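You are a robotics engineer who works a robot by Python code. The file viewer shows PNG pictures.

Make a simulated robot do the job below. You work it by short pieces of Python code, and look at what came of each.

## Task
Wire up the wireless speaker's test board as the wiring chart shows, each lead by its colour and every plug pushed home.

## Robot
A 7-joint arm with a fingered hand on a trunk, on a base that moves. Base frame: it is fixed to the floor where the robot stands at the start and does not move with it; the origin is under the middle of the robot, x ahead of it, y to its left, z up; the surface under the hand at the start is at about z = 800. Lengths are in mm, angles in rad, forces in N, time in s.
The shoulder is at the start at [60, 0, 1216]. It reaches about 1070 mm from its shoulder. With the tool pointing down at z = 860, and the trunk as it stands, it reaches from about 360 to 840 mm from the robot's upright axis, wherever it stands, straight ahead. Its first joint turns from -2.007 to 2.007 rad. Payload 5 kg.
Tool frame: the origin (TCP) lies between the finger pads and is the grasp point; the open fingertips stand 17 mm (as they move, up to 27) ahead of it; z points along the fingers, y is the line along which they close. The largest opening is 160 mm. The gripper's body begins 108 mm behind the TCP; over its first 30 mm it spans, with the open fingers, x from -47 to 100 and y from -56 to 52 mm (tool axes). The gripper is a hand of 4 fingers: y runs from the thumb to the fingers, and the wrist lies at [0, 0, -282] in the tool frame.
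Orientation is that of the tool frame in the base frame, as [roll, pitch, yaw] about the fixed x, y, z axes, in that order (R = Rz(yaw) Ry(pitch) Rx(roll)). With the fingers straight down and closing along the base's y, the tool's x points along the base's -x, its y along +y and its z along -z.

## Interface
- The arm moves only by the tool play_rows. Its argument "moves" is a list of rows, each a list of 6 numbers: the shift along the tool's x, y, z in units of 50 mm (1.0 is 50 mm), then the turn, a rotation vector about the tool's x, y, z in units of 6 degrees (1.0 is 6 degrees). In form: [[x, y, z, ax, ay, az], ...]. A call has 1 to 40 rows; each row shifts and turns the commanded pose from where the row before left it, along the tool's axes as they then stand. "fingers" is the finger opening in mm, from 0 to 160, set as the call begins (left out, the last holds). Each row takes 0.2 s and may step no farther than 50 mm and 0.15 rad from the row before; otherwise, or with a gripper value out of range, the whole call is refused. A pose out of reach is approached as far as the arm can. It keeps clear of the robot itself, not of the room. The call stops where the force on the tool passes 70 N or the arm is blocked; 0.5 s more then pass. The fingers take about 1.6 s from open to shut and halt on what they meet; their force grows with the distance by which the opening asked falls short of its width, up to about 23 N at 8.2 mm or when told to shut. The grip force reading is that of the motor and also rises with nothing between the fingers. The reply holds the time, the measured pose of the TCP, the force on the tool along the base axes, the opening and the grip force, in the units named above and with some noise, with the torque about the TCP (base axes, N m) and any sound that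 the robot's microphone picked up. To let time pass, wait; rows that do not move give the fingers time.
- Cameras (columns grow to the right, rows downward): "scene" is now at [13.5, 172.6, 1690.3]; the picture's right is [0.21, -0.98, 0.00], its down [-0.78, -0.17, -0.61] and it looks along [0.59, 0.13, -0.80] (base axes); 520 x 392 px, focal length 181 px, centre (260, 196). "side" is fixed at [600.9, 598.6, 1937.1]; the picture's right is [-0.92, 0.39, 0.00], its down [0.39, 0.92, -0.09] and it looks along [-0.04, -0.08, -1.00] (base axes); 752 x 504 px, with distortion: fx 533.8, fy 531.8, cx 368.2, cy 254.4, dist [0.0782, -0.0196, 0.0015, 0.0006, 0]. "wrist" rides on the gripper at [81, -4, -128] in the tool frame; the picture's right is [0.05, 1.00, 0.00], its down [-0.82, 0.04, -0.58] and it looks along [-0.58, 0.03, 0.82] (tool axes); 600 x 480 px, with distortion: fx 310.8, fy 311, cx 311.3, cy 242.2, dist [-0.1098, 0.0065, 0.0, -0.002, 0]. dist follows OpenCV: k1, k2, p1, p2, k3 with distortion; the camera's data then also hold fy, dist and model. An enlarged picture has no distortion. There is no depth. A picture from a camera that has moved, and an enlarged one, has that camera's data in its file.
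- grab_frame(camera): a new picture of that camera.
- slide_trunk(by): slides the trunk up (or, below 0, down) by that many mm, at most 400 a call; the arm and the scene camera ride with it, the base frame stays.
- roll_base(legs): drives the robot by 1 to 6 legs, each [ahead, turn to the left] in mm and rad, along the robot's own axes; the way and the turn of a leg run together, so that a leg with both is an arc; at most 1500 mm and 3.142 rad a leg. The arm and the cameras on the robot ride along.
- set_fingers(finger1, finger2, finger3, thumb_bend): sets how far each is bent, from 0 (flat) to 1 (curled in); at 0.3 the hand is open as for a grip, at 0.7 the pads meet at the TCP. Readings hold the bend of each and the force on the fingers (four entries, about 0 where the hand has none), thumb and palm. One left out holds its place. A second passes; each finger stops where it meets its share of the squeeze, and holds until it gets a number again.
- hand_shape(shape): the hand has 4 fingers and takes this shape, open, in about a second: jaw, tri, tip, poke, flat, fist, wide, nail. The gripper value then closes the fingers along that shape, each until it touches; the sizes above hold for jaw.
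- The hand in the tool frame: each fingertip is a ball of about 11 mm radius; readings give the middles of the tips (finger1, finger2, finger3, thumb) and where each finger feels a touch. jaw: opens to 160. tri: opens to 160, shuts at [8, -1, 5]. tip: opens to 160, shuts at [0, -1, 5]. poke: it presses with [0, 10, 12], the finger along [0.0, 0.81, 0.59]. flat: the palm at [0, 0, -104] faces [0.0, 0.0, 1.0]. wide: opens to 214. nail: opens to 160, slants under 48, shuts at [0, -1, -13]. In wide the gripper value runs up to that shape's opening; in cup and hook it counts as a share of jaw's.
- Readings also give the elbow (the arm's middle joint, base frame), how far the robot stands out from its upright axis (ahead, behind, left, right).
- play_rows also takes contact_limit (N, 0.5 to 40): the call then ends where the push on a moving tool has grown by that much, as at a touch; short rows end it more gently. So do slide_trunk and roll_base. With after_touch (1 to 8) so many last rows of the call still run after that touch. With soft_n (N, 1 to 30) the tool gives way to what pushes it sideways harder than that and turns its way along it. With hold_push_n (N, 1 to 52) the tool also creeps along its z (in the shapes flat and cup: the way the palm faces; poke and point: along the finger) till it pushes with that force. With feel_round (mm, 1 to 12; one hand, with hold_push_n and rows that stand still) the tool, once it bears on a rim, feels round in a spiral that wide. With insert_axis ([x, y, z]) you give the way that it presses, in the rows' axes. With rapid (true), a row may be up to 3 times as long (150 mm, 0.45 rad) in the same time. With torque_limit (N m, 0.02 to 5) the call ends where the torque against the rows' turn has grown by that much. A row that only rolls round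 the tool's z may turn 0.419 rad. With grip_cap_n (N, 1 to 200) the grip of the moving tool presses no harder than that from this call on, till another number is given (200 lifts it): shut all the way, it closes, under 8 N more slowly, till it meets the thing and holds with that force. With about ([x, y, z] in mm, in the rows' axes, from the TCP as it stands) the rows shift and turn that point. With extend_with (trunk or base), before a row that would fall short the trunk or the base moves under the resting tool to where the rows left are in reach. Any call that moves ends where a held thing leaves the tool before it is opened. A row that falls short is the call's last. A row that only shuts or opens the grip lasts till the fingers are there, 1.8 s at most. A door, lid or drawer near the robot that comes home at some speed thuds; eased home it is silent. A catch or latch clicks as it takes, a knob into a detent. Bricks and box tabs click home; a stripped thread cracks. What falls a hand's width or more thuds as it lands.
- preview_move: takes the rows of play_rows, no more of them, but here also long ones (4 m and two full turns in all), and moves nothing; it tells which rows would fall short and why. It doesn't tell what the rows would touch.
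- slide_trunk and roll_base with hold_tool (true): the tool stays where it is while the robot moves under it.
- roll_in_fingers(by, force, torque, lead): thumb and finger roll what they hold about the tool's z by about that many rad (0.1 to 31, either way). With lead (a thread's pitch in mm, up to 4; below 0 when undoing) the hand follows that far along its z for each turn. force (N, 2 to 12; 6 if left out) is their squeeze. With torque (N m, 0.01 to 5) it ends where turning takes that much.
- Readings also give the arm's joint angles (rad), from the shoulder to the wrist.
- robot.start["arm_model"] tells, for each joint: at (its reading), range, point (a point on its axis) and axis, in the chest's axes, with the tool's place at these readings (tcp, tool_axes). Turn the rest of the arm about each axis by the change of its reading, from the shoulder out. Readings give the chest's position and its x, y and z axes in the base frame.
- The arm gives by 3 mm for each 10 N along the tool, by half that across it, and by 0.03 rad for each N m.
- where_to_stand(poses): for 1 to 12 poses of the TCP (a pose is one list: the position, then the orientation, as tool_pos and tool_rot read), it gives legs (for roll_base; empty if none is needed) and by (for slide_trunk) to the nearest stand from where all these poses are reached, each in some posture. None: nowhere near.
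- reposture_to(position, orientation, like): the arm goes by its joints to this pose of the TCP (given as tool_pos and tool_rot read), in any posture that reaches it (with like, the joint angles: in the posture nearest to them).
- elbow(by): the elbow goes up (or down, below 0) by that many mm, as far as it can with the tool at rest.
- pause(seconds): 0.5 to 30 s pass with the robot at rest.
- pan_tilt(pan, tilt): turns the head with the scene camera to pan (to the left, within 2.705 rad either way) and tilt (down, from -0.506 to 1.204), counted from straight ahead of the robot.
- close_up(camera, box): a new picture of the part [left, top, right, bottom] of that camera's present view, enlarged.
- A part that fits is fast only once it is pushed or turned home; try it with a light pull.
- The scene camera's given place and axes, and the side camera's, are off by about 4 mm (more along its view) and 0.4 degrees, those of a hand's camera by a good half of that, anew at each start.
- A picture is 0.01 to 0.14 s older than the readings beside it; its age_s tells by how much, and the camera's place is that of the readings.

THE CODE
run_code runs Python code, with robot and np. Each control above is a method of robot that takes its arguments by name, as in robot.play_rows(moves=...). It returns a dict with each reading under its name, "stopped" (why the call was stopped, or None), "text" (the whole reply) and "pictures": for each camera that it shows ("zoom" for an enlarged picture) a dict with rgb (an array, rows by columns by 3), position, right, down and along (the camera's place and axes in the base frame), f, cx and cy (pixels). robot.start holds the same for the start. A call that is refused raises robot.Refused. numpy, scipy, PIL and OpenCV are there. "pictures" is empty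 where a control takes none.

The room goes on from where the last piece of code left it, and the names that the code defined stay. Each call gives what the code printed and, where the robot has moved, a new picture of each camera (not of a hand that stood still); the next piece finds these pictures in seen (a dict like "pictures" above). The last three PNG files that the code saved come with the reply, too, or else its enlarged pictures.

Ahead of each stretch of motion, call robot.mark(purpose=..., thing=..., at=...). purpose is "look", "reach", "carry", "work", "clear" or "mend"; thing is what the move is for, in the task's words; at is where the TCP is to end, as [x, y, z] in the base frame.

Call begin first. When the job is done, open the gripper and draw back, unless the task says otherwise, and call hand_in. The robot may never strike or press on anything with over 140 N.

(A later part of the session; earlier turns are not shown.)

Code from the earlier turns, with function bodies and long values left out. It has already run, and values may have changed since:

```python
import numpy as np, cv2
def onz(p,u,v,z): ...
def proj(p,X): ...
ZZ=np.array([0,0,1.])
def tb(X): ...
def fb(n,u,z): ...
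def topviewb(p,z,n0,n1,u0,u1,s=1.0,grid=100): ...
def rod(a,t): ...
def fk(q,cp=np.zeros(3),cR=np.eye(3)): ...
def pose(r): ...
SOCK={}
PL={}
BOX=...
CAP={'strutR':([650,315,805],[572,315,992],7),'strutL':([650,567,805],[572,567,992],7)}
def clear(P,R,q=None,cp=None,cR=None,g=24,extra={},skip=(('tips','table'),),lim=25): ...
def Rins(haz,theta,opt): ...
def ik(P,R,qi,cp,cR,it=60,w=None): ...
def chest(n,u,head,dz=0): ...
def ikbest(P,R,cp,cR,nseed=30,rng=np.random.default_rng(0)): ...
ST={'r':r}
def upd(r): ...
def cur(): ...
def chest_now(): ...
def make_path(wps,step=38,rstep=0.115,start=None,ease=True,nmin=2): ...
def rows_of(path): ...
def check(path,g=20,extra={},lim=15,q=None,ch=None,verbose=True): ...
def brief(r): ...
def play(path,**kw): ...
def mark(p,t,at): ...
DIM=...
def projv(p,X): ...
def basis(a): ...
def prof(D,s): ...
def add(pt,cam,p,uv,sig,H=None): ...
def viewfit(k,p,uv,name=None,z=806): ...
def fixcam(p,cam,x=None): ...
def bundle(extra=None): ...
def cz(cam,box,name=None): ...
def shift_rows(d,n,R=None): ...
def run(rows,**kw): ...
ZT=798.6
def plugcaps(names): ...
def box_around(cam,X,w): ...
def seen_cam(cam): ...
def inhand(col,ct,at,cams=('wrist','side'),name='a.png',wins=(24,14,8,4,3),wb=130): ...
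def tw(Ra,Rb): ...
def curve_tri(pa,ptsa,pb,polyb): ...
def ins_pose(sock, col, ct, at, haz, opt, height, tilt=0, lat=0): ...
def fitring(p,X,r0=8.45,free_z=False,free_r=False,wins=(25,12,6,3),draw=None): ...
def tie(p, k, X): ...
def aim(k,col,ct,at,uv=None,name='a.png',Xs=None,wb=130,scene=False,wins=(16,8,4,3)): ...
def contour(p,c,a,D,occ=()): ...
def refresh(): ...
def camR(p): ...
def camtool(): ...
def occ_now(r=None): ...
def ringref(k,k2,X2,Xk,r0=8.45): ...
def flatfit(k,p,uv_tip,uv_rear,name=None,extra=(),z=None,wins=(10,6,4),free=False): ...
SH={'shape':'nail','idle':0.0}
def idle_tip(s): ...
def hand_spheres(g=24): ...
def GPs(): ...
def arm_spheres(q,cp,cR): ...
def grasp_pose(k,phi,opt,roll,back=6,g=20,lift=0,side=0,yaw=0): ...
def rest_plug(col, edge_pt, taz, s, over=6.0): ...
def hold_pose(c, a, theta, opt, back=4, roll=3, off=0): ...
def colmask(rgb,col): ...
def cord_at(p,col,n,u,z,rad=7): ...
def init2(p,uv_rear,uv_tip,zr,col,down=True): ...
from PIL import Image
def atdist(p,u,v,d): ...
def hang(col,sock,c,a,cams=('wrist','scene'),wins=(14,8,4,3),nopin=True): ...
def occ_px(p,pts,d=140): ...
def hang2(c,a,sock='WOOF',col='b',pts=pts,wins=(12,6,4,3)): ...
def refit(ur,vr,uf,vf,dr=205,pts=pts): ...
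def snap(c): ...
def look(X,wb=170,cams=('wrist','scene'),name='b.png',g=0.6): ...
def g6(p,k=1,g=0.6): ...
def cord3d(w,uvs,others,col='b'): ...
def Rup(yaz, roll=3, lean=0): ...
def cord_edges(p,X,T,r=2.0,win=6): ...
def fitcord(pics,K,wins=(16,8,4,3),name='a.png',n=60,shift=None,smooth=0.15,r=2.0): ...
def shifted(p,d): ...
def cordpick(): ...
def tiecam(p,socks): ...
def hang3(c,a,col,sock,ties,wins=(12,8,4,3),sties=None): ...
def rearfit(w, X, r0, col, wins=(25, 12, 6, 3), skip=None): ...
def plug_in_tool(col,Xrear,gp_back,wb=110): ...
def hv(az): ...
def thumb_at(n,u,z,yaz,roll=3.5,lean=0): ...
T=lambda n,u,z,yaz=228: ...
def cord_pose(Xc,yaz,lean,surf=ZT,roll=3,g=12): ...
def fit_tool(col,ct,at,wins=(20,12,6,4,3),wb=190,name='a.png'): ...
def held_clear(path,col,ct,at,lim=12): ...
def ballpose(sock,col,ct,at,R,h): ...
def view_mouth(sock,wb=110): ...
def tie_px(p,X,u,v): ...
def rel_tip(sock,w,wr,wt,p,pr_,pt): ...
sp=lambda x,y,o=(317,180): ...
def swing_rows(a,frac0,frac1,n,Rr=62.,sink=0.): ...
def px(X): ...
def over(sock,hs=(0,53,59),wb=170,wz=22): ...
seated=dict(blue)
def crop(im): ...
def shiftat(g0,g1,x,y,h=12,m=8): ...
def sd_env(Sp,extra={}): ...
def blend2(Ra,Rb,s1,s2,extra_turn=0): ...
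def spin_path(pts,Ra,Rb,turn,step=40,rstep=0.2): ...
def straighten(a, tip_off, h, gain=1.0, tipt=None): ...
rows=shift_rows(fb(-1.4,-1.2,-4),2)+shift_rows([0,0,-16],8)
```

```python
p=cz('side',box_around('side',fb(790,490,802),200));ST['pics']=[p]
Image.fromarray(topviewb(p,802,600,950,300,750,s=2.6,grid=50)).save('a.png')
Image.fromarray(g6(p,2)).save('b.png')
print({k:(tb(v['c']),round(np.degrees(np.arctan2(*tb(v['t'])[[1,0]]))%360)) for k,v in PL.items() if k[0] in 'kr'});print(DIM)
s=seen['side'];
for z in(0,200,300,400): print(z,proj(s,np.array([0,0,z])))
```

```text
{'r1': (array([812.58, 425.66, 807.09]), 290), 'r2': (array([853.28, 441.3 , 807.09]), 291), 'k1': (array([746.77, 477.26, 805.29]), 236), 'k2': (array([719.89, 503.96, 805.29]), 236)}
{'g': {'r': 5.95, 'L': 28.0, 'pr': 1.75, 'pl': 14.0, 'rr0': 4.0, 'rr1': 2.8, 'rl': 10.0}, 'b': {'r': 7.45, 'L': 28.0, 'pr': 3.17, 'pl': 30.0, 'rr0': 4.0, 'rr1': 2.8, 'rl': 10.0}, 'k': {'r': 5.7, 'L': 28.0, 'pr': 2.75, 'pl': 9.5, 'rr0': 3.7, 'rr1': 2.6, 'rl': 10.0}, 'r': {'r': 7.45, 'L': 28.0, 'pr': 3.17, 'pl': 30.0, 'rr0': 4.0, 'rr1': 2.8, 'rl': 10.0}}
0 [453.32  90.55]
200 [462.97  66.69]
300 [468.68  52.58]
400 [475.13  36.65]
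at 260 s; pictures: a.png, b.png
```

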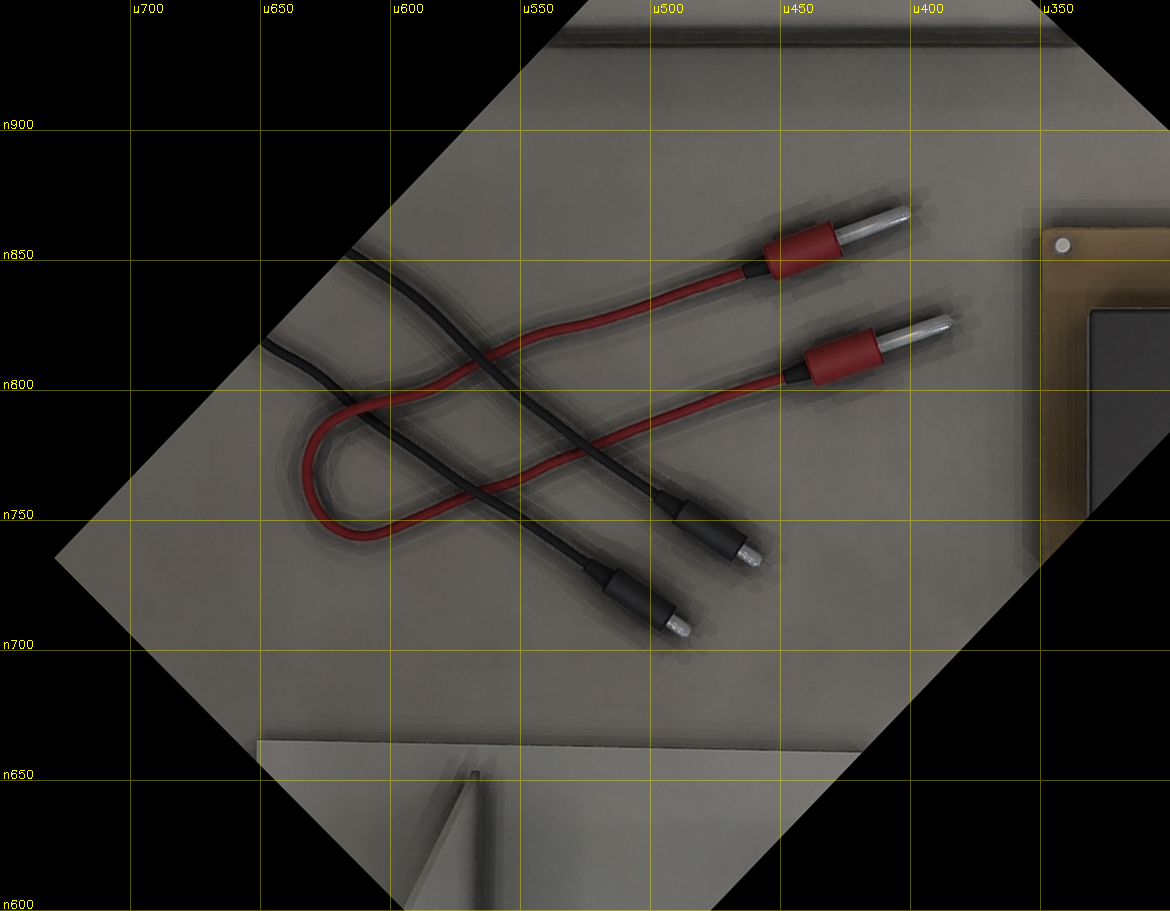

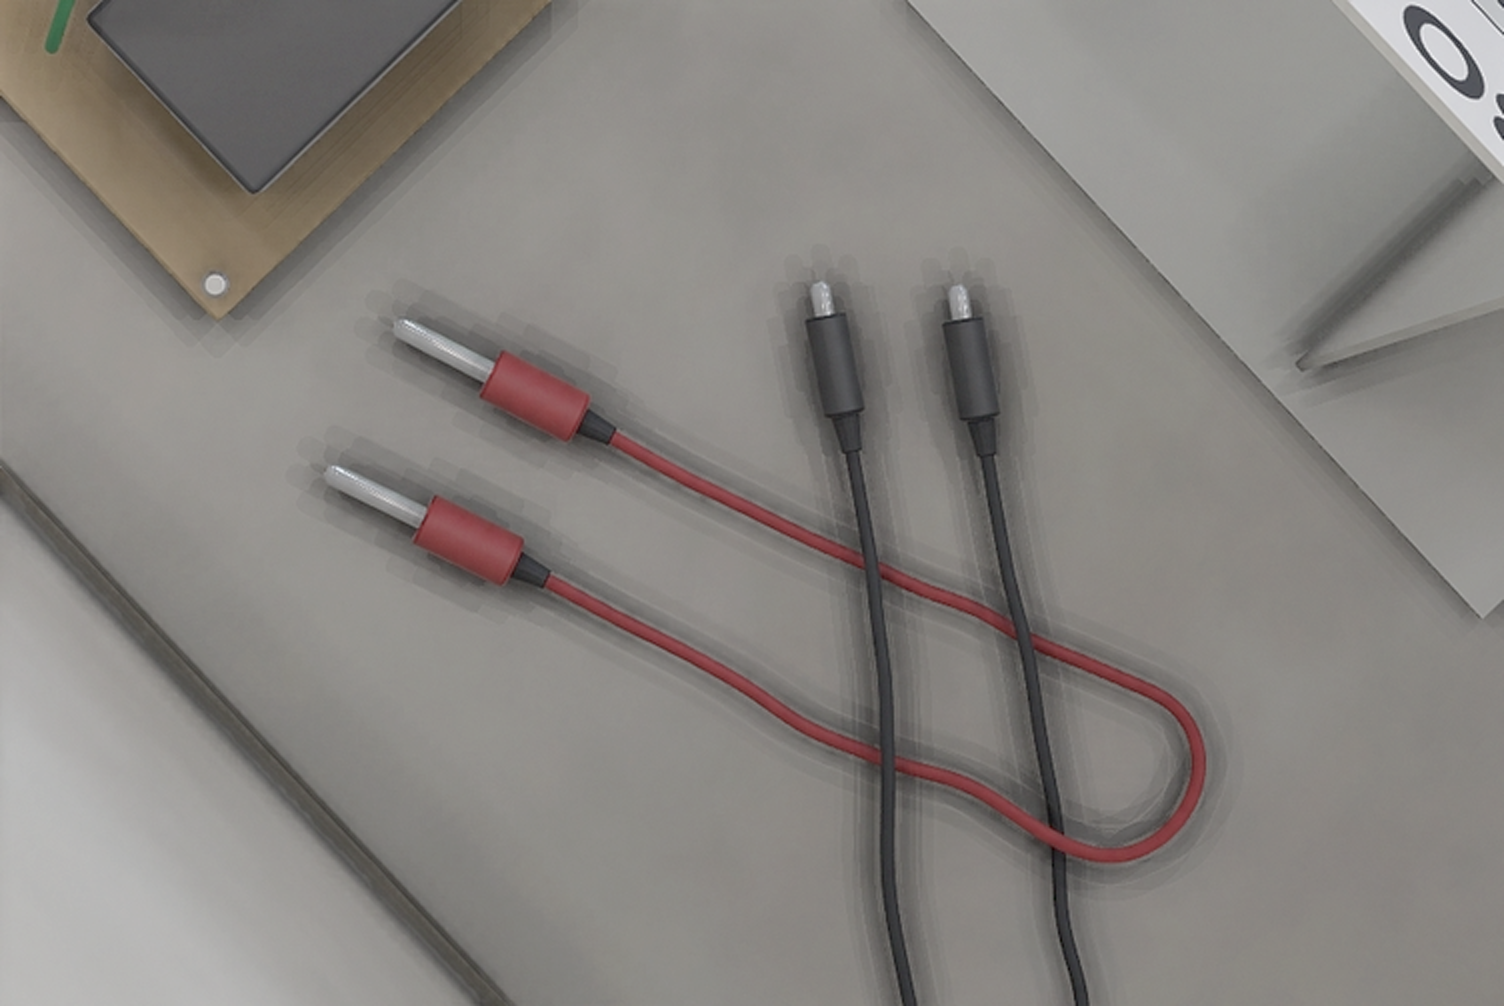

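```python
CAP['sL0']=([653,568,803],[576,568,990],4)
for i in range(1,5): a_,b_,r_=CAP['sL%d'%i];CAP['sL%d'%i]=([a_[0],568,803],[576,568,990],4)
BOX['cbase']=([465,227,798],[664,651,803])
seated['INp']=((724.4,160.4,855),(724.4,160.4,886),6.2);seated['g3']=((724.4,160.4,890),(760,185,925),3);seated['g4']=((760,185,925),(850,255,850),3)
seated['g1']=((724.4,226.8,880),(760,232,922),3);seated['g2']=((760,232,922),(850,255,860),3)
SH['idle']=0
poses={'k1':cord_pose(fb(766.5,506.3,804),148,-15,roll=2.5),'BAT':(SOCK['BAT']+[0,0,44],Rins(84,66,'P')),'k2':cord_pose(fb(590,150,802),140,-15,roll=4),
 'POW':(SOCK['POWER']+[0,0,44],Rins(198,72,'P')),'r1':cord_pose(fb(790,492,801),200,0),'TW':(SOCK['TWEET']+[0,0,43],Rins(100,24,'M')),'HI':(SOCK['HIGH']+[0,0,43],Rins(92,24,'M'))}
for st in [(200,260,0),(200,260,150),(200,330,150),(200,330,0)]:
    c1,c2=chest(st[0],st[1],np.radians(20.6),st[2]);print('STAND',st)
    for k,(P,R) in poses.items():
        sols=[q for q in ikbest(P,R,c1,c2,10) if abs(q[2])<0.9 and abs(q[4])<2.0]
        for q in sols[:2]: print('  ',k,q,[x for x in clear(P,R,q,c1,c2,g=10,extra=seated,lim=40) if x[1] in('wrist','fore','upper')])
```

```text
STAND (200, 260, 0)
   k1 [-0.54  1.09 -0.06  1.4  -0.33  1.06 -2.34] []
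   BAT [-0.46  1.1   0.11  1.58 -1.48  1.82  0.68] [(39.5, 'fore', 'chart')]
   k2 [-0.34  0.91 -0.53  2.21  0.55  0.47  3.  ] [(-28.2, 'wrist', 'chart'), (-20.1, 'fore', 'chart')]
   k2 [ 0.13  0.8  -0.04  2.21 -0.58  0.42 -2.26] [(-39.1, 'wrist', 'chart'), (-20.1, 'fore', 'chart')]
   POW [0.94 1.05 0.11 2.33 1.6  1.5  0.87] []
   POW [ 0.8   1.04 -0.    2.33 -0.57 -1.63 -1.29] []
   r1 [-0.21  1.03  0.27  1.57 -0.58  0.76 -3.  ] []
   r1 [-0.49  1.01 -0.11  1.57 -0.02  0.73  2.9 ] []
   TW [ 0.18  0.82 -0.5   1.84  0.03  0.32  2.3 ] []
   HI [ 0.15  0.66  0.03  2.06 -1.1   0.64 -2.62] []
   HI [-0.38  0.76 -0.59  2.06 -0.18  0.43  3.  ] []
STAND (200, 260, 150)
   k1 [-0.45  1.42  0.09  1.16 -0.51  0.96 -2.17] []
   k1 [-0.57  1.42 -0.11  1.16 -0.21  0.95 -2.34] []
   BAT [-0.52  1.46  0.03  1.3  -1.37  1.7   0.76] []
   k2 [ 0.16  1.21 -0.    1.99 -1.    0.27 -1.75] [(-39.0, 'wrist', 'chart'), (-20.1, 'fore', 'chart')]
   k2 [-0.08  1.23 -0.23  1.99  0.31  0.19 -2.88] [(-33.3, 'wrist', 'chart'), (-20.1, 'fore', 'chart')]
   POW [ 0.8   1.45 -0.01  2.01  1.58  1.7   0.77] []
   POW [ 0.98  1.47  0.13  2.01 -0.72 -1.48 -1.52] []
   r1 [-0.54  1.35 -0.18  1.36  0.21  0.61  2.8 ] []
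   r1 [-0.29  1.35  0.17  1.36 -0.5   0.6  -3.  ] []
   TW [ 0.27  1.13 -0.37  1.71 -0.15  0.1   2.66] []
   TW [ 0.22  1.15 -0.44  1.71  0.46  0.12  2.09] []
   HI [-0.03  1.03 -0.17  1.93 -1.18  0.36 -2.26] []
   HI [ 0.18  1.02  0.06  1.93 -1.5   0.55 -2.15] []
STAND (200, 330, 150)
   k1 [-0.38  1.37  0.02  1.3  -0.43  0.84 -2.24] []
   BAT [-0.43  1.42  0.    1.43 -1.42  1.57  0.85] []
   k2 [ 0.15  1.22 -0.18  1.94 -0.26  0.19 -2.52] [(-37.3, 'wrist', 'chart'), (-20.1, 'fore', 'chart')]
   k2 [ 0.42  1.21  0.08  1.94 -1.25  0.39 -1.78] [(-39.1, 'wrist', 'chart'), (-20.1, 'fore', 'chart')]
   POW [ 1.08  1.44  0.12  1.89 -0.89 -1.41 -1.39] []
   POW [ 0.73  1.45 -0.18  1.89 -0.49 -1.82 -1.09] []
   r1 [-0.15  1.32  0.2   1.45 -0.6   0.54 -3.  ] []
   r1 [-0.46  1.32 -0.21  1.45  0.33  0.55  2.62] []
   TW [ 0.68  1.13 -0.    1.56 -1.23  0.34 -3.  ] []
   TW [ 0.41  1.17 -0.36  1.56  0.01  0.18  2.36] []
   HI [-0.19  1.14 -0.52  1.89  0.3   0.17  2.69] []
   HI [ 0.27  1.03  0.    1.89 -1.48  0.47 -2.25] []
STAND (200, 330, 0)
   k1 [-0.48  1.04 -0.12  1.53 -0.27  0.95 -2.42] []
   BAT [-0.43  1.06 -0.    1.7  -1.42  1.63  0.75] []
   k2 [ 0.42  0.81  0.09  2.16 -0.88  0.5  -2.21] [(-39.3, 'wrist', 'chart'), (-20.1, 'fore', 'chart')]
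   k2 [-0.12  0.9  -0.49  2.16  0.39  0.43  3.  ] [(-28.2, 'wrist', 'chart'), (-20.1, 'fore', 'chart')]
   POW [ 0.94  1.03 -0.    2.2  -0.78 -1.53 -1.21] []
   POW [ 0.36  1.18 -0.54  2.2  -0.18 -2.19 -0.65] []
   r1 [-0.44  0.98 -0.18  1.67  0.1   0.67  2.72] []
   r1 [-0.04  1.    0.34  1.67 -0.7   0.72 -3.  ] []
   TW [ 0.54  0.82 -0.18  1.69 -0.55  0.41  2.62] []
   HI [ 0.26  0.68 -0.02  2.02 -1.07  0.57 -2.75] []
   HI [-0.16  0.75 -0.5   2.02 -0.32  0.39  3.  ] []
at 260 s; pictures: none, as the robot has not moved
```

```python
cp,cR=chest_now();SH['idle']=0
P0,R0=cur();R1=Rup(140,2.5,-8);P1=fb(670,215,1150)
pts=[(0,0,P0),(0.0,0.0,P0-R0[:,2]*30+[0,0,10]),(0.2,0.1,fb(698,118,975)),(0.6,0.4,fb(700,110,1060)),(0.9,0.8,fb(688,150,1125)),(1,1,P1)]
path=spin_path(pts,R0,R1,0,step=30,rstep=0.11);q=check(path,g=16,extra=seated,lim=28)
print(robot.preview_move(moves=rows_of(path))['text'])
```

```text
rows 20 q end [-0.49  0.84  0.54  0.95 -1.02  1.92 -2.5 ] 
 near: [(-4.0, 10, ('f3', 'chart')), (6.5, 0, ('tips', 'INp')), (7.0, 0, ('tips', 'g3')), (16.1, 0, ('dist', 'INp')), (16.8, 0, ('dist', 'g3')), (24.3, 7, ('f1', 'chart')), (27.0, 0, ('pinch', 'LOWp'))]
every row is in reach
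fingertips at the last pose, as now bent (base frame): [[453.0, 439.0, 1154.0], [544.0, 440.0, 1162.0], [472.0, 495.0, 1146.0], [563.0, 434.0, 1164.0]]
at 260 s; pictures: scene, wrist, side
```

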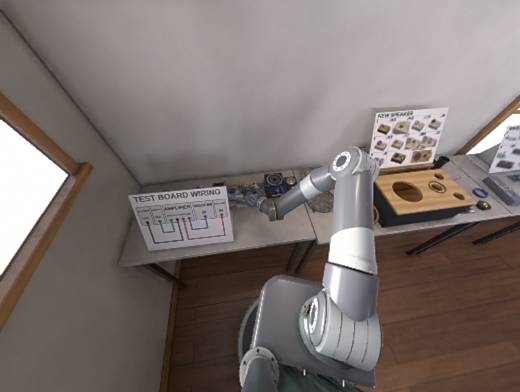

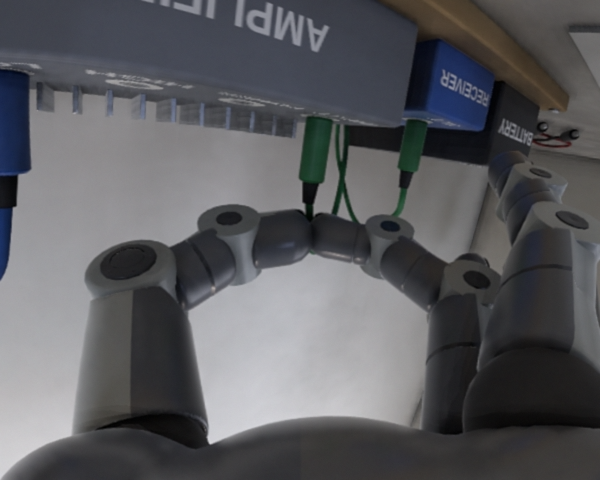

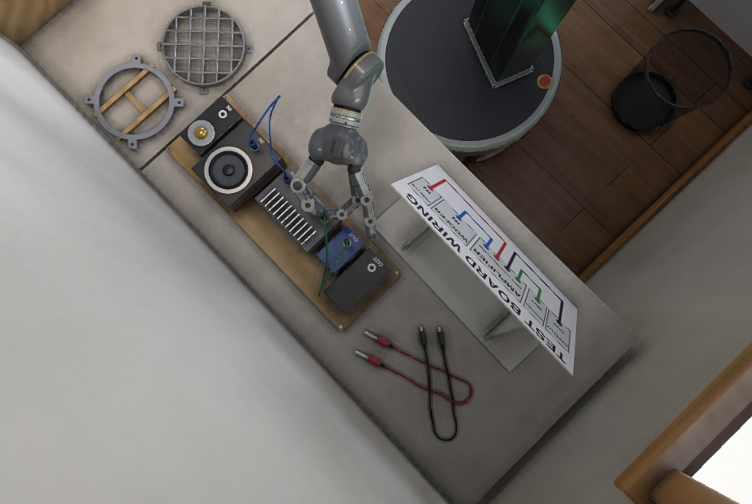

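```python
R1=Rup(138,2.5,5);P1=fb(660,150,1150)
pts=[(0,0,P0),(0.0,0.0,P0-R0[:,2]*28+[0,0,12]),(0.2,0.1,fb(693,100,975)),(0.6,0.5,fb(682,78,1055)),(0.9,0.85,fb(672,100,1125)),(1,1,P1)]
path=spin_path(pts,R0,R1,0,step=30,rstep=0.11);q=check(path,g=16,extra=seated,lim=28)
near=min(d for P,R in path[5:] for d,a,b in (clear(P,R,g=16,extra=seated,lim=200)) if b=='chart');print(near)
if near>15:
    mark('clear','green plug in amplifier INPUT',P1)
    r=run([[0]*6]+rows_of(path),fingers=16)
    p=cz('side',box_around('side',fb(740,200,850),200));Image.fromarray(g6(p,2)).save('a.png');ST['pics']=[p]
```

```text
rows 18 q end [ 0.01  0.73  0.98  1.39 -0.98  1.5  -2.23] 
 near: [(6.5, 0, ('tips', 'INp')), (7.0, 0, ('tips', 'g3')), (16.1, 0, ('dist', 'INp')), (16.8, 0, ('dist', 'g3')), (18.9, 6, ('f3', 'chart')), (27.0, 0, ('pinch', 'LOWp'))]
18.9
t 264.5 stop None | pos [ 658.27  149.58 1152.1 ] F [-0.08 -0.5  -0.1 ] M [0.0, 0.03, 0.02] gap 16.5 gf 0.1 [0.0, 0.0, 0.0, 0.1, 0.0, 0.1]
  tips [[30.1, 124.9, -15.2], [1.0, 18.8, -10.8], [-29.8, 124.8, -14.3], [0.5, -20.8, -13.7]] q [-0.01, 0.71, 0.944, 1.391, -0.942, 1.489, -2.239] chest z 1217.3
   ["joints allow a turn about the tool's z of: [6.283, -0.873]"]
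at 264 s; pictures: scene, wrist, side, a.png
```

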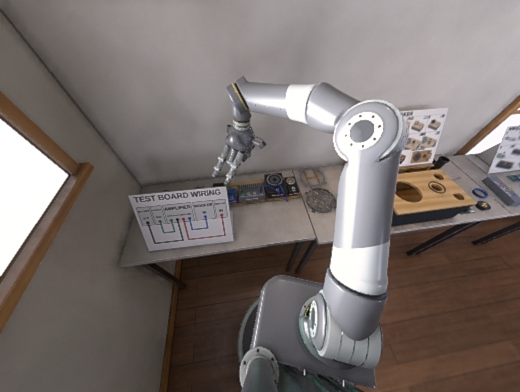

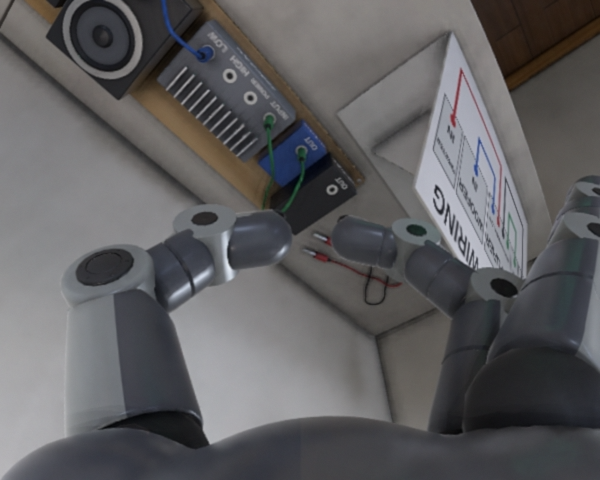

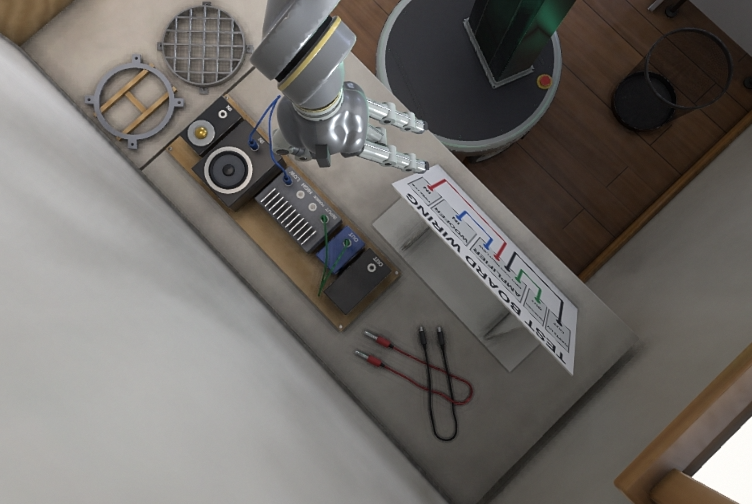

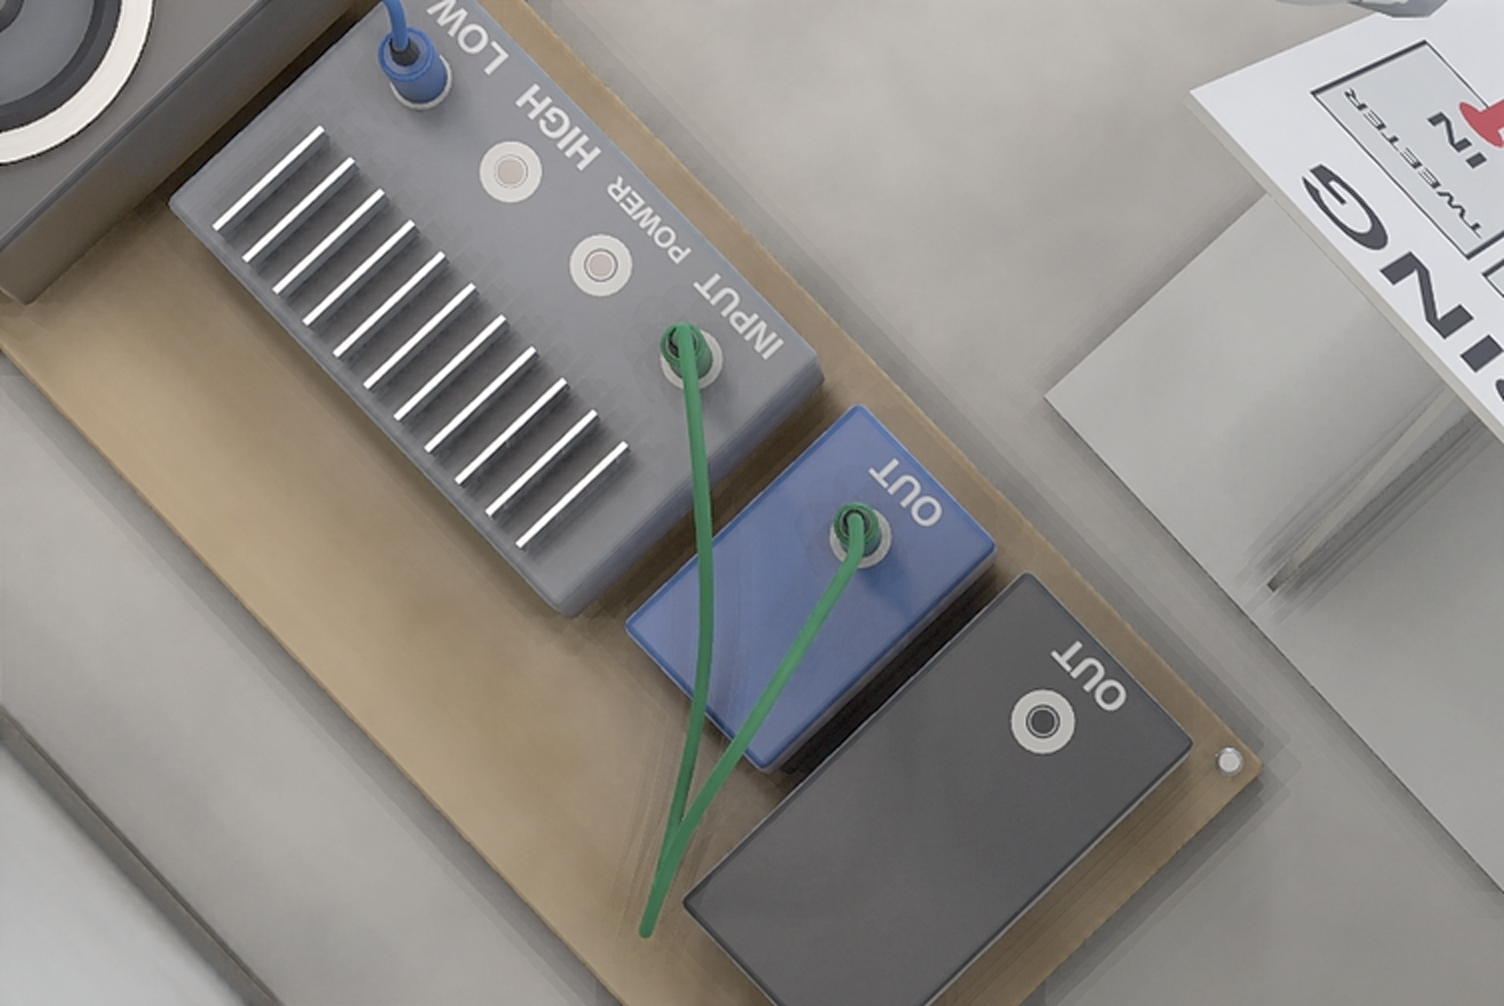

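```python
def base_track(legs,x=0,y=0,h=0,n=12):
    out=[]
    for a_,t_ in legs:
        for i in range(n):
            x+=a_/n*np.cos(h+t_/n/2);y+=a_/n*np.sin(h+t_/n/2);h+=t_/n;out.append((x,y,h))
    return out
legs=[[15,1.42],[245,0],[100,-1.06]]
tr=base_track(legs);print(tr[-1],tb(np.array([*tr[-1][:2],0])))
P,R=cur();q=np.array(ST['r']['joint angles'])
for i,(x,y,h) in enumerate(tr):
    c1,c2=np.array([x,y,1216.]),rod(ZZ,h);q,e=ik(P,R,q,c1,c2,40)
    if i%6==5: print(q,round(e,1),tb(fk(q,c1,c2)[2][3]),clear(P,R,q,c1,c2,g=16,lim=80))
s=cz('scene',[100,220,380,392]);Image.fromarray(g6(s,2,0.45)).save('s.png')
```

```text
(np.float64(107.30997937259285), np.float64(325.34545495785034), 0.35999999999999976) [214.95 266.76   0.  ]
[ 0.72  0.61  0.81  1.46 -0.78  1.42 -2.35] 0.0 [ 302.17  -41.31 1517.06] []
[ 1.35  0.59  0.6   1.39 -0.66  1.43 -2.51] 0.0 [ 282.75    9.36 1518.09] []
[ 1.61  0.43  0.62  1.63 -0.54  1.33 -2.69] 0.0 [ 277.37   83.92 1554.  ] []
[ 1.85  0.32  0.59  1.77 -0.45  1.29 -2.94] 0.0 [ 286.    177.99 1572.86] []
[ 1.62  0.22  0.82  1.93 -0.42  1.25 -3.  ] 0.0 [ 295.92  199.06 1587.74] []
[ 1.78  0.14  1.49  2.1  -0.39  1.22 -3.  ] 0.0 [ 301.7   202.53 1598.74] []
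at 264 s; pictures: s.png
```

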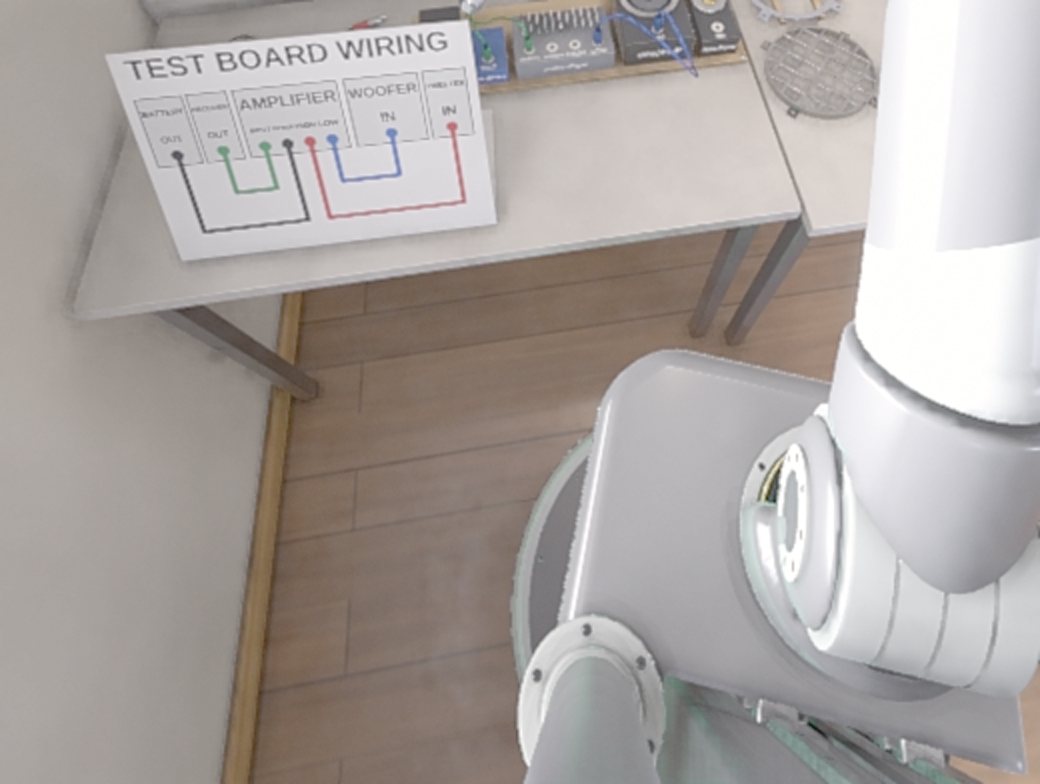

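```python
P1=fb(665,345,1150);R1=Rup(135,2.5,2)
path=make_path([(P1,R1)],step=36);q=check(path,g=16,extra=seated,lim=60)
legs=[[15,1.45],[250,0],[95,-1.09]];tr=base_track(legs);print(tb(np.array([*tr[-1][:2],0])))
for i,(x,y,h) in enumerate(tr):
    c1,c2=np.array([x,y,1216.]),rod(ZZ,h);q,e=ik(P1,R1,q,c1,c2,40)
    if i%12==11: print(q,round(e,1))
mark('reach','black lead',P1)
r=play(path)
r=upd(robot.roll_base(legs=legs,hold_tool=True));brief(r);print([l for l in r['text'].split('\n') if l.startswith(('robot x','chest','elbow','stands'))])
```

```text
rows 8 q end [-0.54  0.93  0.8   0.91 -1.12  1.76 -2.12] 
 near: []
[205.66 273.49   0.  ]
[ 0.96  0.79  0.55  1.04 -0.83  1.64 -2.25] 0.0
[ 1.52  0.34  0.64  1.77 -0.52  1.3  -2.47] 0.0
[ 1.02  0.06  1.19  2.09 -0.33  1.2  -2.52] 0.0
t 266.6 stop None | pos [ 666.02  345.49 1149.7 ] F [-0.13 -0.06 -0.6 ] M [0.02, -0.01, 0.02] gap 16.5 gf 0.0 [0.0, 0.0, 0.0, 0.0, 0.1, 0.1]
  tips [[30.1, 124.9, -15.2], [1.0, 18.8, -10.8], [-29.8, 124.8, -14.3], [0.5, -20.8, -13.7]] q [-0.55, 0.92, 0.777, 0.911, -1.091, 1.749, -2.115] chest z 1217.3
   ["joints allow a turn about the tool's z of: [5.411, -0.873]"]
  err [ 1.02  0.49 -0.3 ] [ 0.04 -0.21 -0.29]
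t 292.9 stop None | pos [ 667.86  347.26 1150.3 ] F [-0.92  0.67 -0.1 ] M [-0.03, 0.0, -0.01] gap 16.5 gf 0.2 [0.0, 0.0, 0.0, 0.0, 0.0, 0.0]
  tips [[30.1, 124.9, -15.2], [1.0, 18.8, -10.8], [-29.8, 124.8, -14.3], [0.5, -20.8, -13.7]] q [0.915, 0.033, 1.098, 2.103, -0.3, 1.196, -2.529] chest z 1216.2
['elbow: [203.4, 365.6, 1602.4]', 'robot x, y, heading: [104.4, 327.8, 0.345]', 'stands out: [529.0, 302.0, 345.0, 345.0]', 'chest position: [101.4, 329.2, 1216.2]', 'chest axes: [[0.9407, 0.3394, 0.0], [-0.3394, 0.9407, -0.0001], [0.0, 0.0001, 1.0]]']
at 293 s; pictures: scene, wrist, side
```

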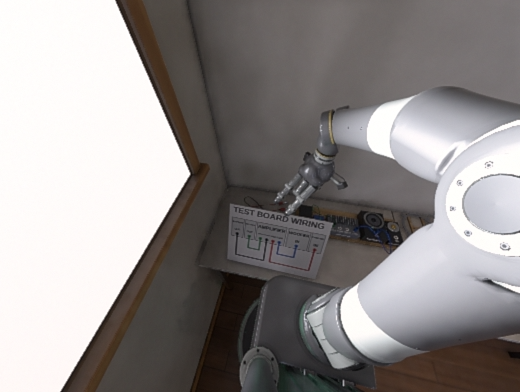

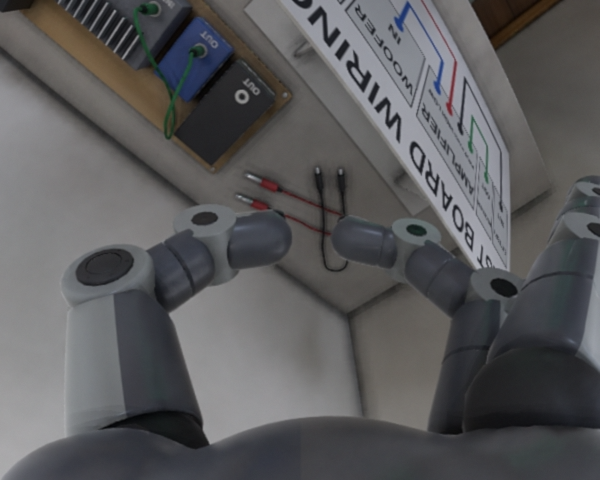

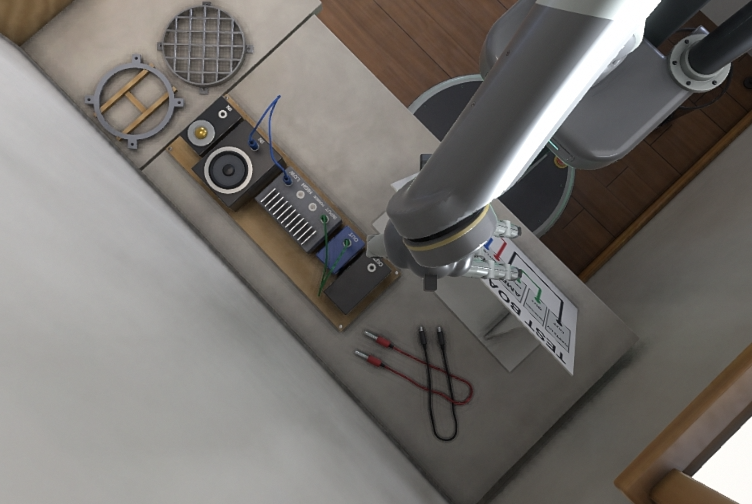

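```python
cp,cR=chest_now(); P0,R0=cur(); q=np.array(ST['r']['joint angles']); print('fk err',tb(fk(q,cp,cR)[0]-P0))
w=cz('wrist',box_around('wrist',SOCK['BAT'],120));X,rr,n,rs=fitring(w,SOCK['BAT']);print('BAT ring',tb(X-SOCK['BAT']),rr,n,rs)
PL['k1']['c']
Xc=PL['k1']['c']-35*PL['k1']['t'];Xc[2]=804;print(tb(Xc))
Pk,Rk=cord_pose(Xc,148,-15,roll=2.5);print(tb(Pk))
pts=[(0,0,P0),(0.3,0.2,fb(770,425,1125)),(0.7,0.6,fb(795,480,1010)),(0.95,0.95,fb(778,500,890)),(1,1,Pk+fb(3,-3,30))]
path=spin_path(pts,R0,Rk,0,step=36,rstep=0.11);q=check(path,g=16,extra=seated,lim=30)
q,e=ik(Pk,Rk,q,cp,cR);print(clear(Pk,Rk,q,cp,cR,g=13,extra=seated,lim=16))
print(robot.preview_move(moves=rows_of(path))['text'])
```

```text
fk err [-1.14  0.71  0.06]
BAT ring [ 0.49 -2.73  0.  ] 8.451795556662608 72 0.23134765509580274
[766.11 506.44 804.  ]
[764.32 506.64 801.1 ]
rows 15 q end [-0.05  1.14  0.68  1.49 -1.18  1.29 -1.94] 
 near: [(12.3, 15, ('f1', 'sL0'))]
[(2.8, 'f1', 'sL0'), (3.6, 'f3', 'table'), (3.8, 'dist', 'table'), (4.6, 'knuck', 'table'), (5.4, 'f3', 'cbase'), (6.5, 'pinch', 'table'), (14.8, 'f1', 'cbase')]
every row is in reach
fingertips at the last pose, as now bent (base frame): [[414.0, 741.0, 858.0], [523.0, 748.0, 842.0], [425.0, 798.0, 843.0], [562.0, 741.0, 843.0]]
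at 293 s; pictures: scene, wrist, side, 768_zoom.png
```

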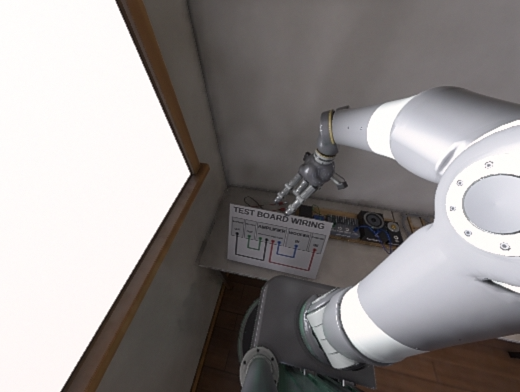

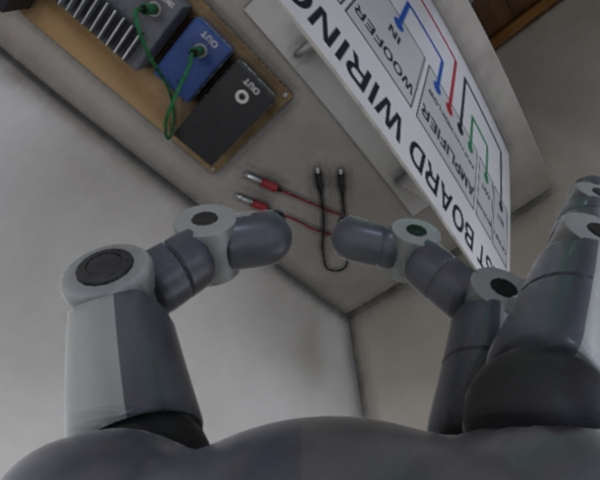

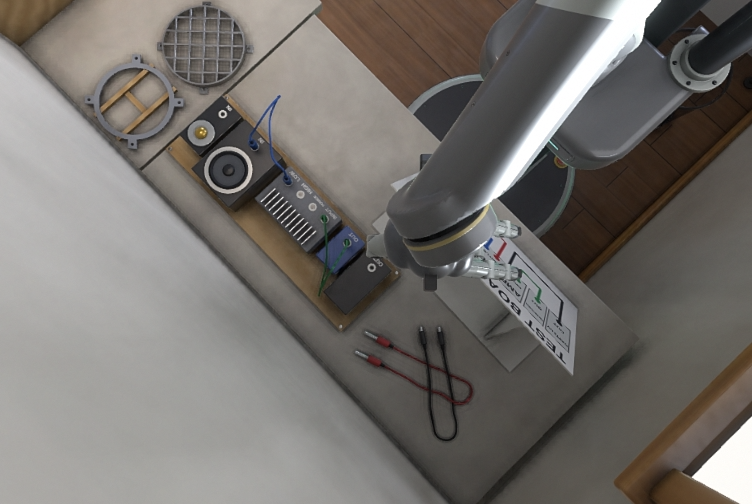

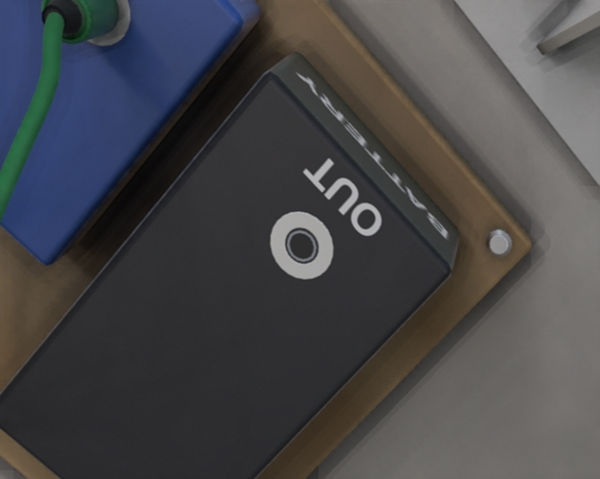

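```python
Pk,Rk=cord_pose(Xc,150,-15,roll=2.5)
pts=[(0,0,P0),(0.3,0.2,fb(770,425,1125)),(0.7,0.6,fb(795,480,1010)),(0.95,0.95,fb(778,500,890)),(1,1,Pk+fb(2,-2,28))]
path=spin_path(pts,R0,Rk,0,step=36,rstep=0.11);q=check(path,g=16,extra=seated,lim=30)
q,e=ik(Pk,Rk,q,cp,cR);print(clear(Pk,Rk,q,cp,cR,g=13,extra=seated,lim=16))
mark('reach','black lead, rear plug',Pk)
r=play(path,fingers=13)
w=cz('wrist',box_around('wrist',Xc+PL['k1']['t']*12,280));Image.fromarray(g6(w,2)).save('b.png');ST['pics']=[w]
print([proj(w,PL['k1']['c']+s_*PL['k1']['t']) for s_ in(23.5,-14)])
```

```text
rows 15 q end [-0.05  1.14  0.68  1.5  -1.2   1.29 -1.96] 
 near: [(13.0, 15, ('f1', 'sL0')), (28.9, 15, ('f3', 'cbase')), (29.5, 15, ('f3', 'sL0'))]
[(3.0, 'f3', 'cbase'), (3.6, 'f3', 'table'), (3.8, 'dist', 'table'), (4.6, 'knuck', 'table'), (6.5, 'pinch', 'table'), (6.8, 'f1', 'sL0'), (14.8, 'f1', 'cbase')]
t 296.4 stop None | pos [765.55 503.36 828.5 ] F [-0.23  0.52  0.7 ] M [0.0, -0.01, 0.01] gap 12.5 gf 0.0 [0.0, 0.1, 0.0, 0.0, 0.1, 0.0]
  tips [[30.6, 122.7, -12.6], [-0.1, 17.3, -11.9], [-30.3, 124.2, -14.0], [0.0, -19.0, -13.8]] q [-0.066, 1.136, 0.656, 1.499, -1.173, 1.271, -1.962] chest z 1216.7
   ["joints allow a turn about the tool's z of: [6.283, -1.047]"]
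  err [-0.76 -1.22 -0.6 ] [-0.11  0.09  0.17]
[array([321.03,  62.58]), array([302.12, 214.95])]
at 296 s; pictures: scene, wrist, side, b.png
```

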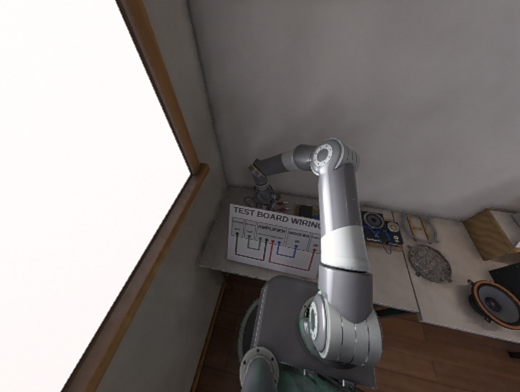

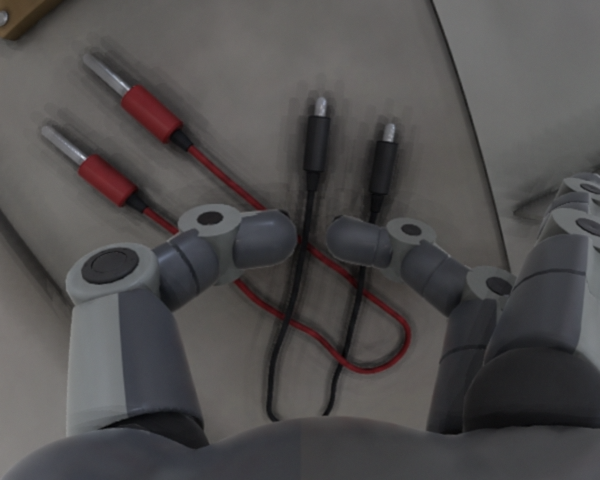

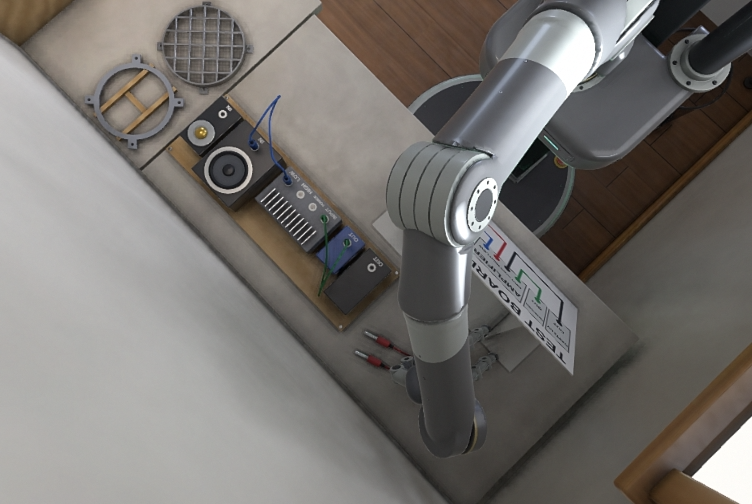

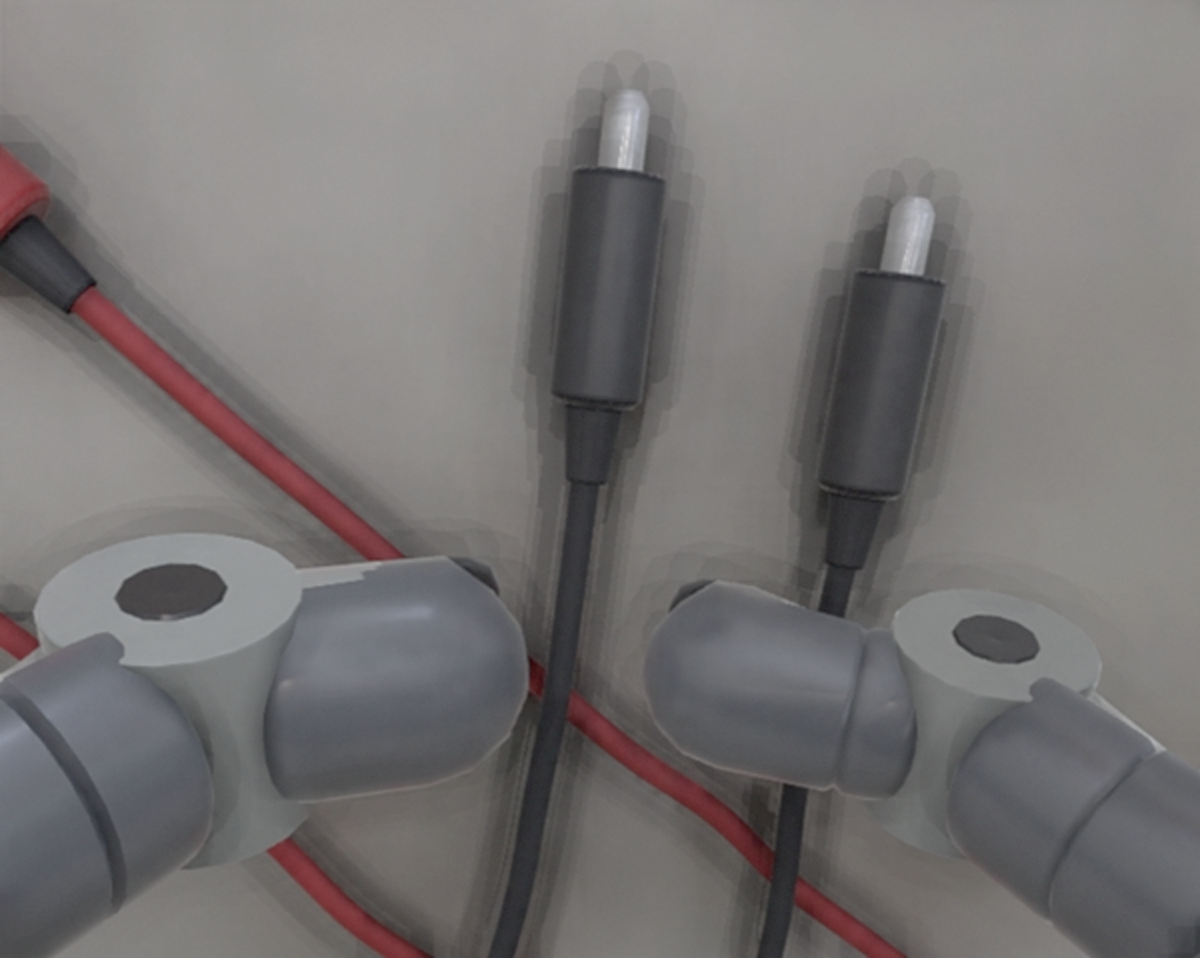

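```python
w=ST['pics'][0]
flatfit('k1',w,(314.5,45),(298,202),name='a.png',free=True);flatfit('k2',w,(458,99),(429,247),free=True)
c,t=PL['k1']['c'],PL['k1']['t'];Pc,Rc=camtool();P,R=cur();print('camtool-tool',tb(Pc-P))
for uv in((291,250),(287,280),(282,320)): X=onz(w,*uv,c[2]);print(tb(X),(c-24*t-X)@t)
Xc=onz(w,287,280,c[2]);Xc=Xc+t*(((c-24*t-Xc)@t)-10.5);print('Xc',tb(Xc))
Pk,Rk=cord_pose(Xc,150,-15,roll=2.5);Pk2=Pk.copy()
for uv in((45,150),(120,212),(192,275),(266,338),(350,400)): X=onz(w,*uv,ZT+2);print('red in tool',Rk.T@(X-Pk))
for uv in((422,284),(416,305),(396,400)): X=onz(w,*uv,ZT+5.7);print('k2 in tool',Rk.T@(X-Pk))
```

```text
fit c [746.37 472.9  805.63] a [-0.551, -0.828, -0.108] r 5.70 n 92 med res 0.27 shift 
k1 az 236
fit c [719.18 500.2  805.21] a [-0.572, -0.817, -0.077] r 5.70 n 91 med res 0.23 shift 
k2 az 235
camtool-tool [0.77 0.38 2.43]
[761.39 495.95 805.63] 3.348031144967524
[766.15 502.92 805.63] 11.73847479234554
[772.66 512.64 805.63] 23.367318042599553
Xc [765.46 501.9  805.5 ]
red in tool [ 28.25 -66.08   5.1 ]
red in tool [ 13.52 -47.5    2.  ]
red in tool [ -2.74 -28.2   -1.49]
red in tool [-20.42  -6.63  -5.25]
red in tool [-39.34  20.    -9.11]
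k2 in tool [-1.38 36.68 -2.02]
k2 in tool [-7.38 35.75 -3.67]
k2 in tool [-36.41  33.46 -11.55]
at 296 s; pictures: a.png
```

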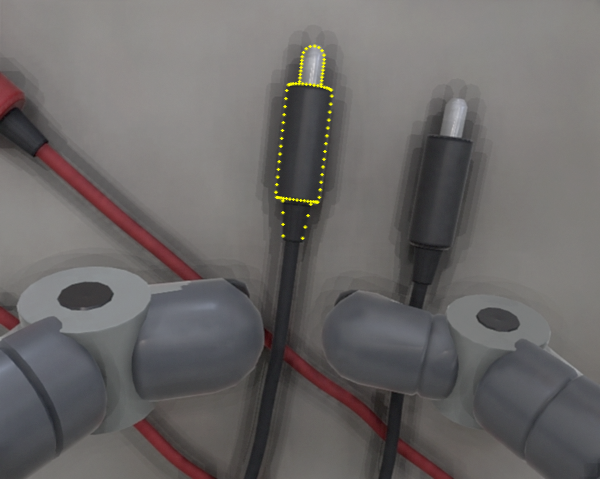

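```python
Xk=Xc+t*1.5+fb(np.cos(np.radians(150)),np.sin(np.radians(150)),0)*1.5
Pk,Rk=cord_pose(Xk,150,-15,roll=2.5);d=Pk-Pc;d[2]=Pk[2]-P[2];print(tb(d));dh=d*[1,1,0]
rows=shift_rows(dh*0.6+[0,0,-7],1)+shift_rows(dh*0.4+[0,0,-9],1)+shift_rows([0,0,d[2]+16+4],2)+shift_rows([0,0,-7],5)
r=run(rows,contact_limit=2.5)
w=cz('wrist',box_around('wrist',Xk+t*8,240));Image.fromarray(g6(w,2)).save('b.png')
```

```text
[ -4.78  -2.19 -27.4 ]
t 298.8 stop stopped in row 8: the force on the tool changed by as much as was asked; the commanded pose now lies on the row's line, as far along as the tool got | pos [762.38 502.31 802.9 ] F [0.42 0.27 1.2 ] M [0.03, -0.03, 0.01] gap 12.7 gf 0.1 [0.1, 0.0, 0.0, 0.1, 0.1, 0.1]
  tips [[30.6, 122.7, -12.6], [-0.1, 17.3, -11.9], [-30.3, 124.2, -14.0], [0.0, -19.0, -13.8]] q [-0.077, 1.176, 0.637, 1.492, -1.182, 1.227, -1.932] chest z 1216.7
   ["joints allow a turn about the tool's z of: [6.283, -1.047]", "stopped in row 8: the force on the tool changed by as much as was asked; the commanded pose now lies on the row's line, as far along as the tool got"]
at 299 s; pictures: scene, wrist, side, b.png
```

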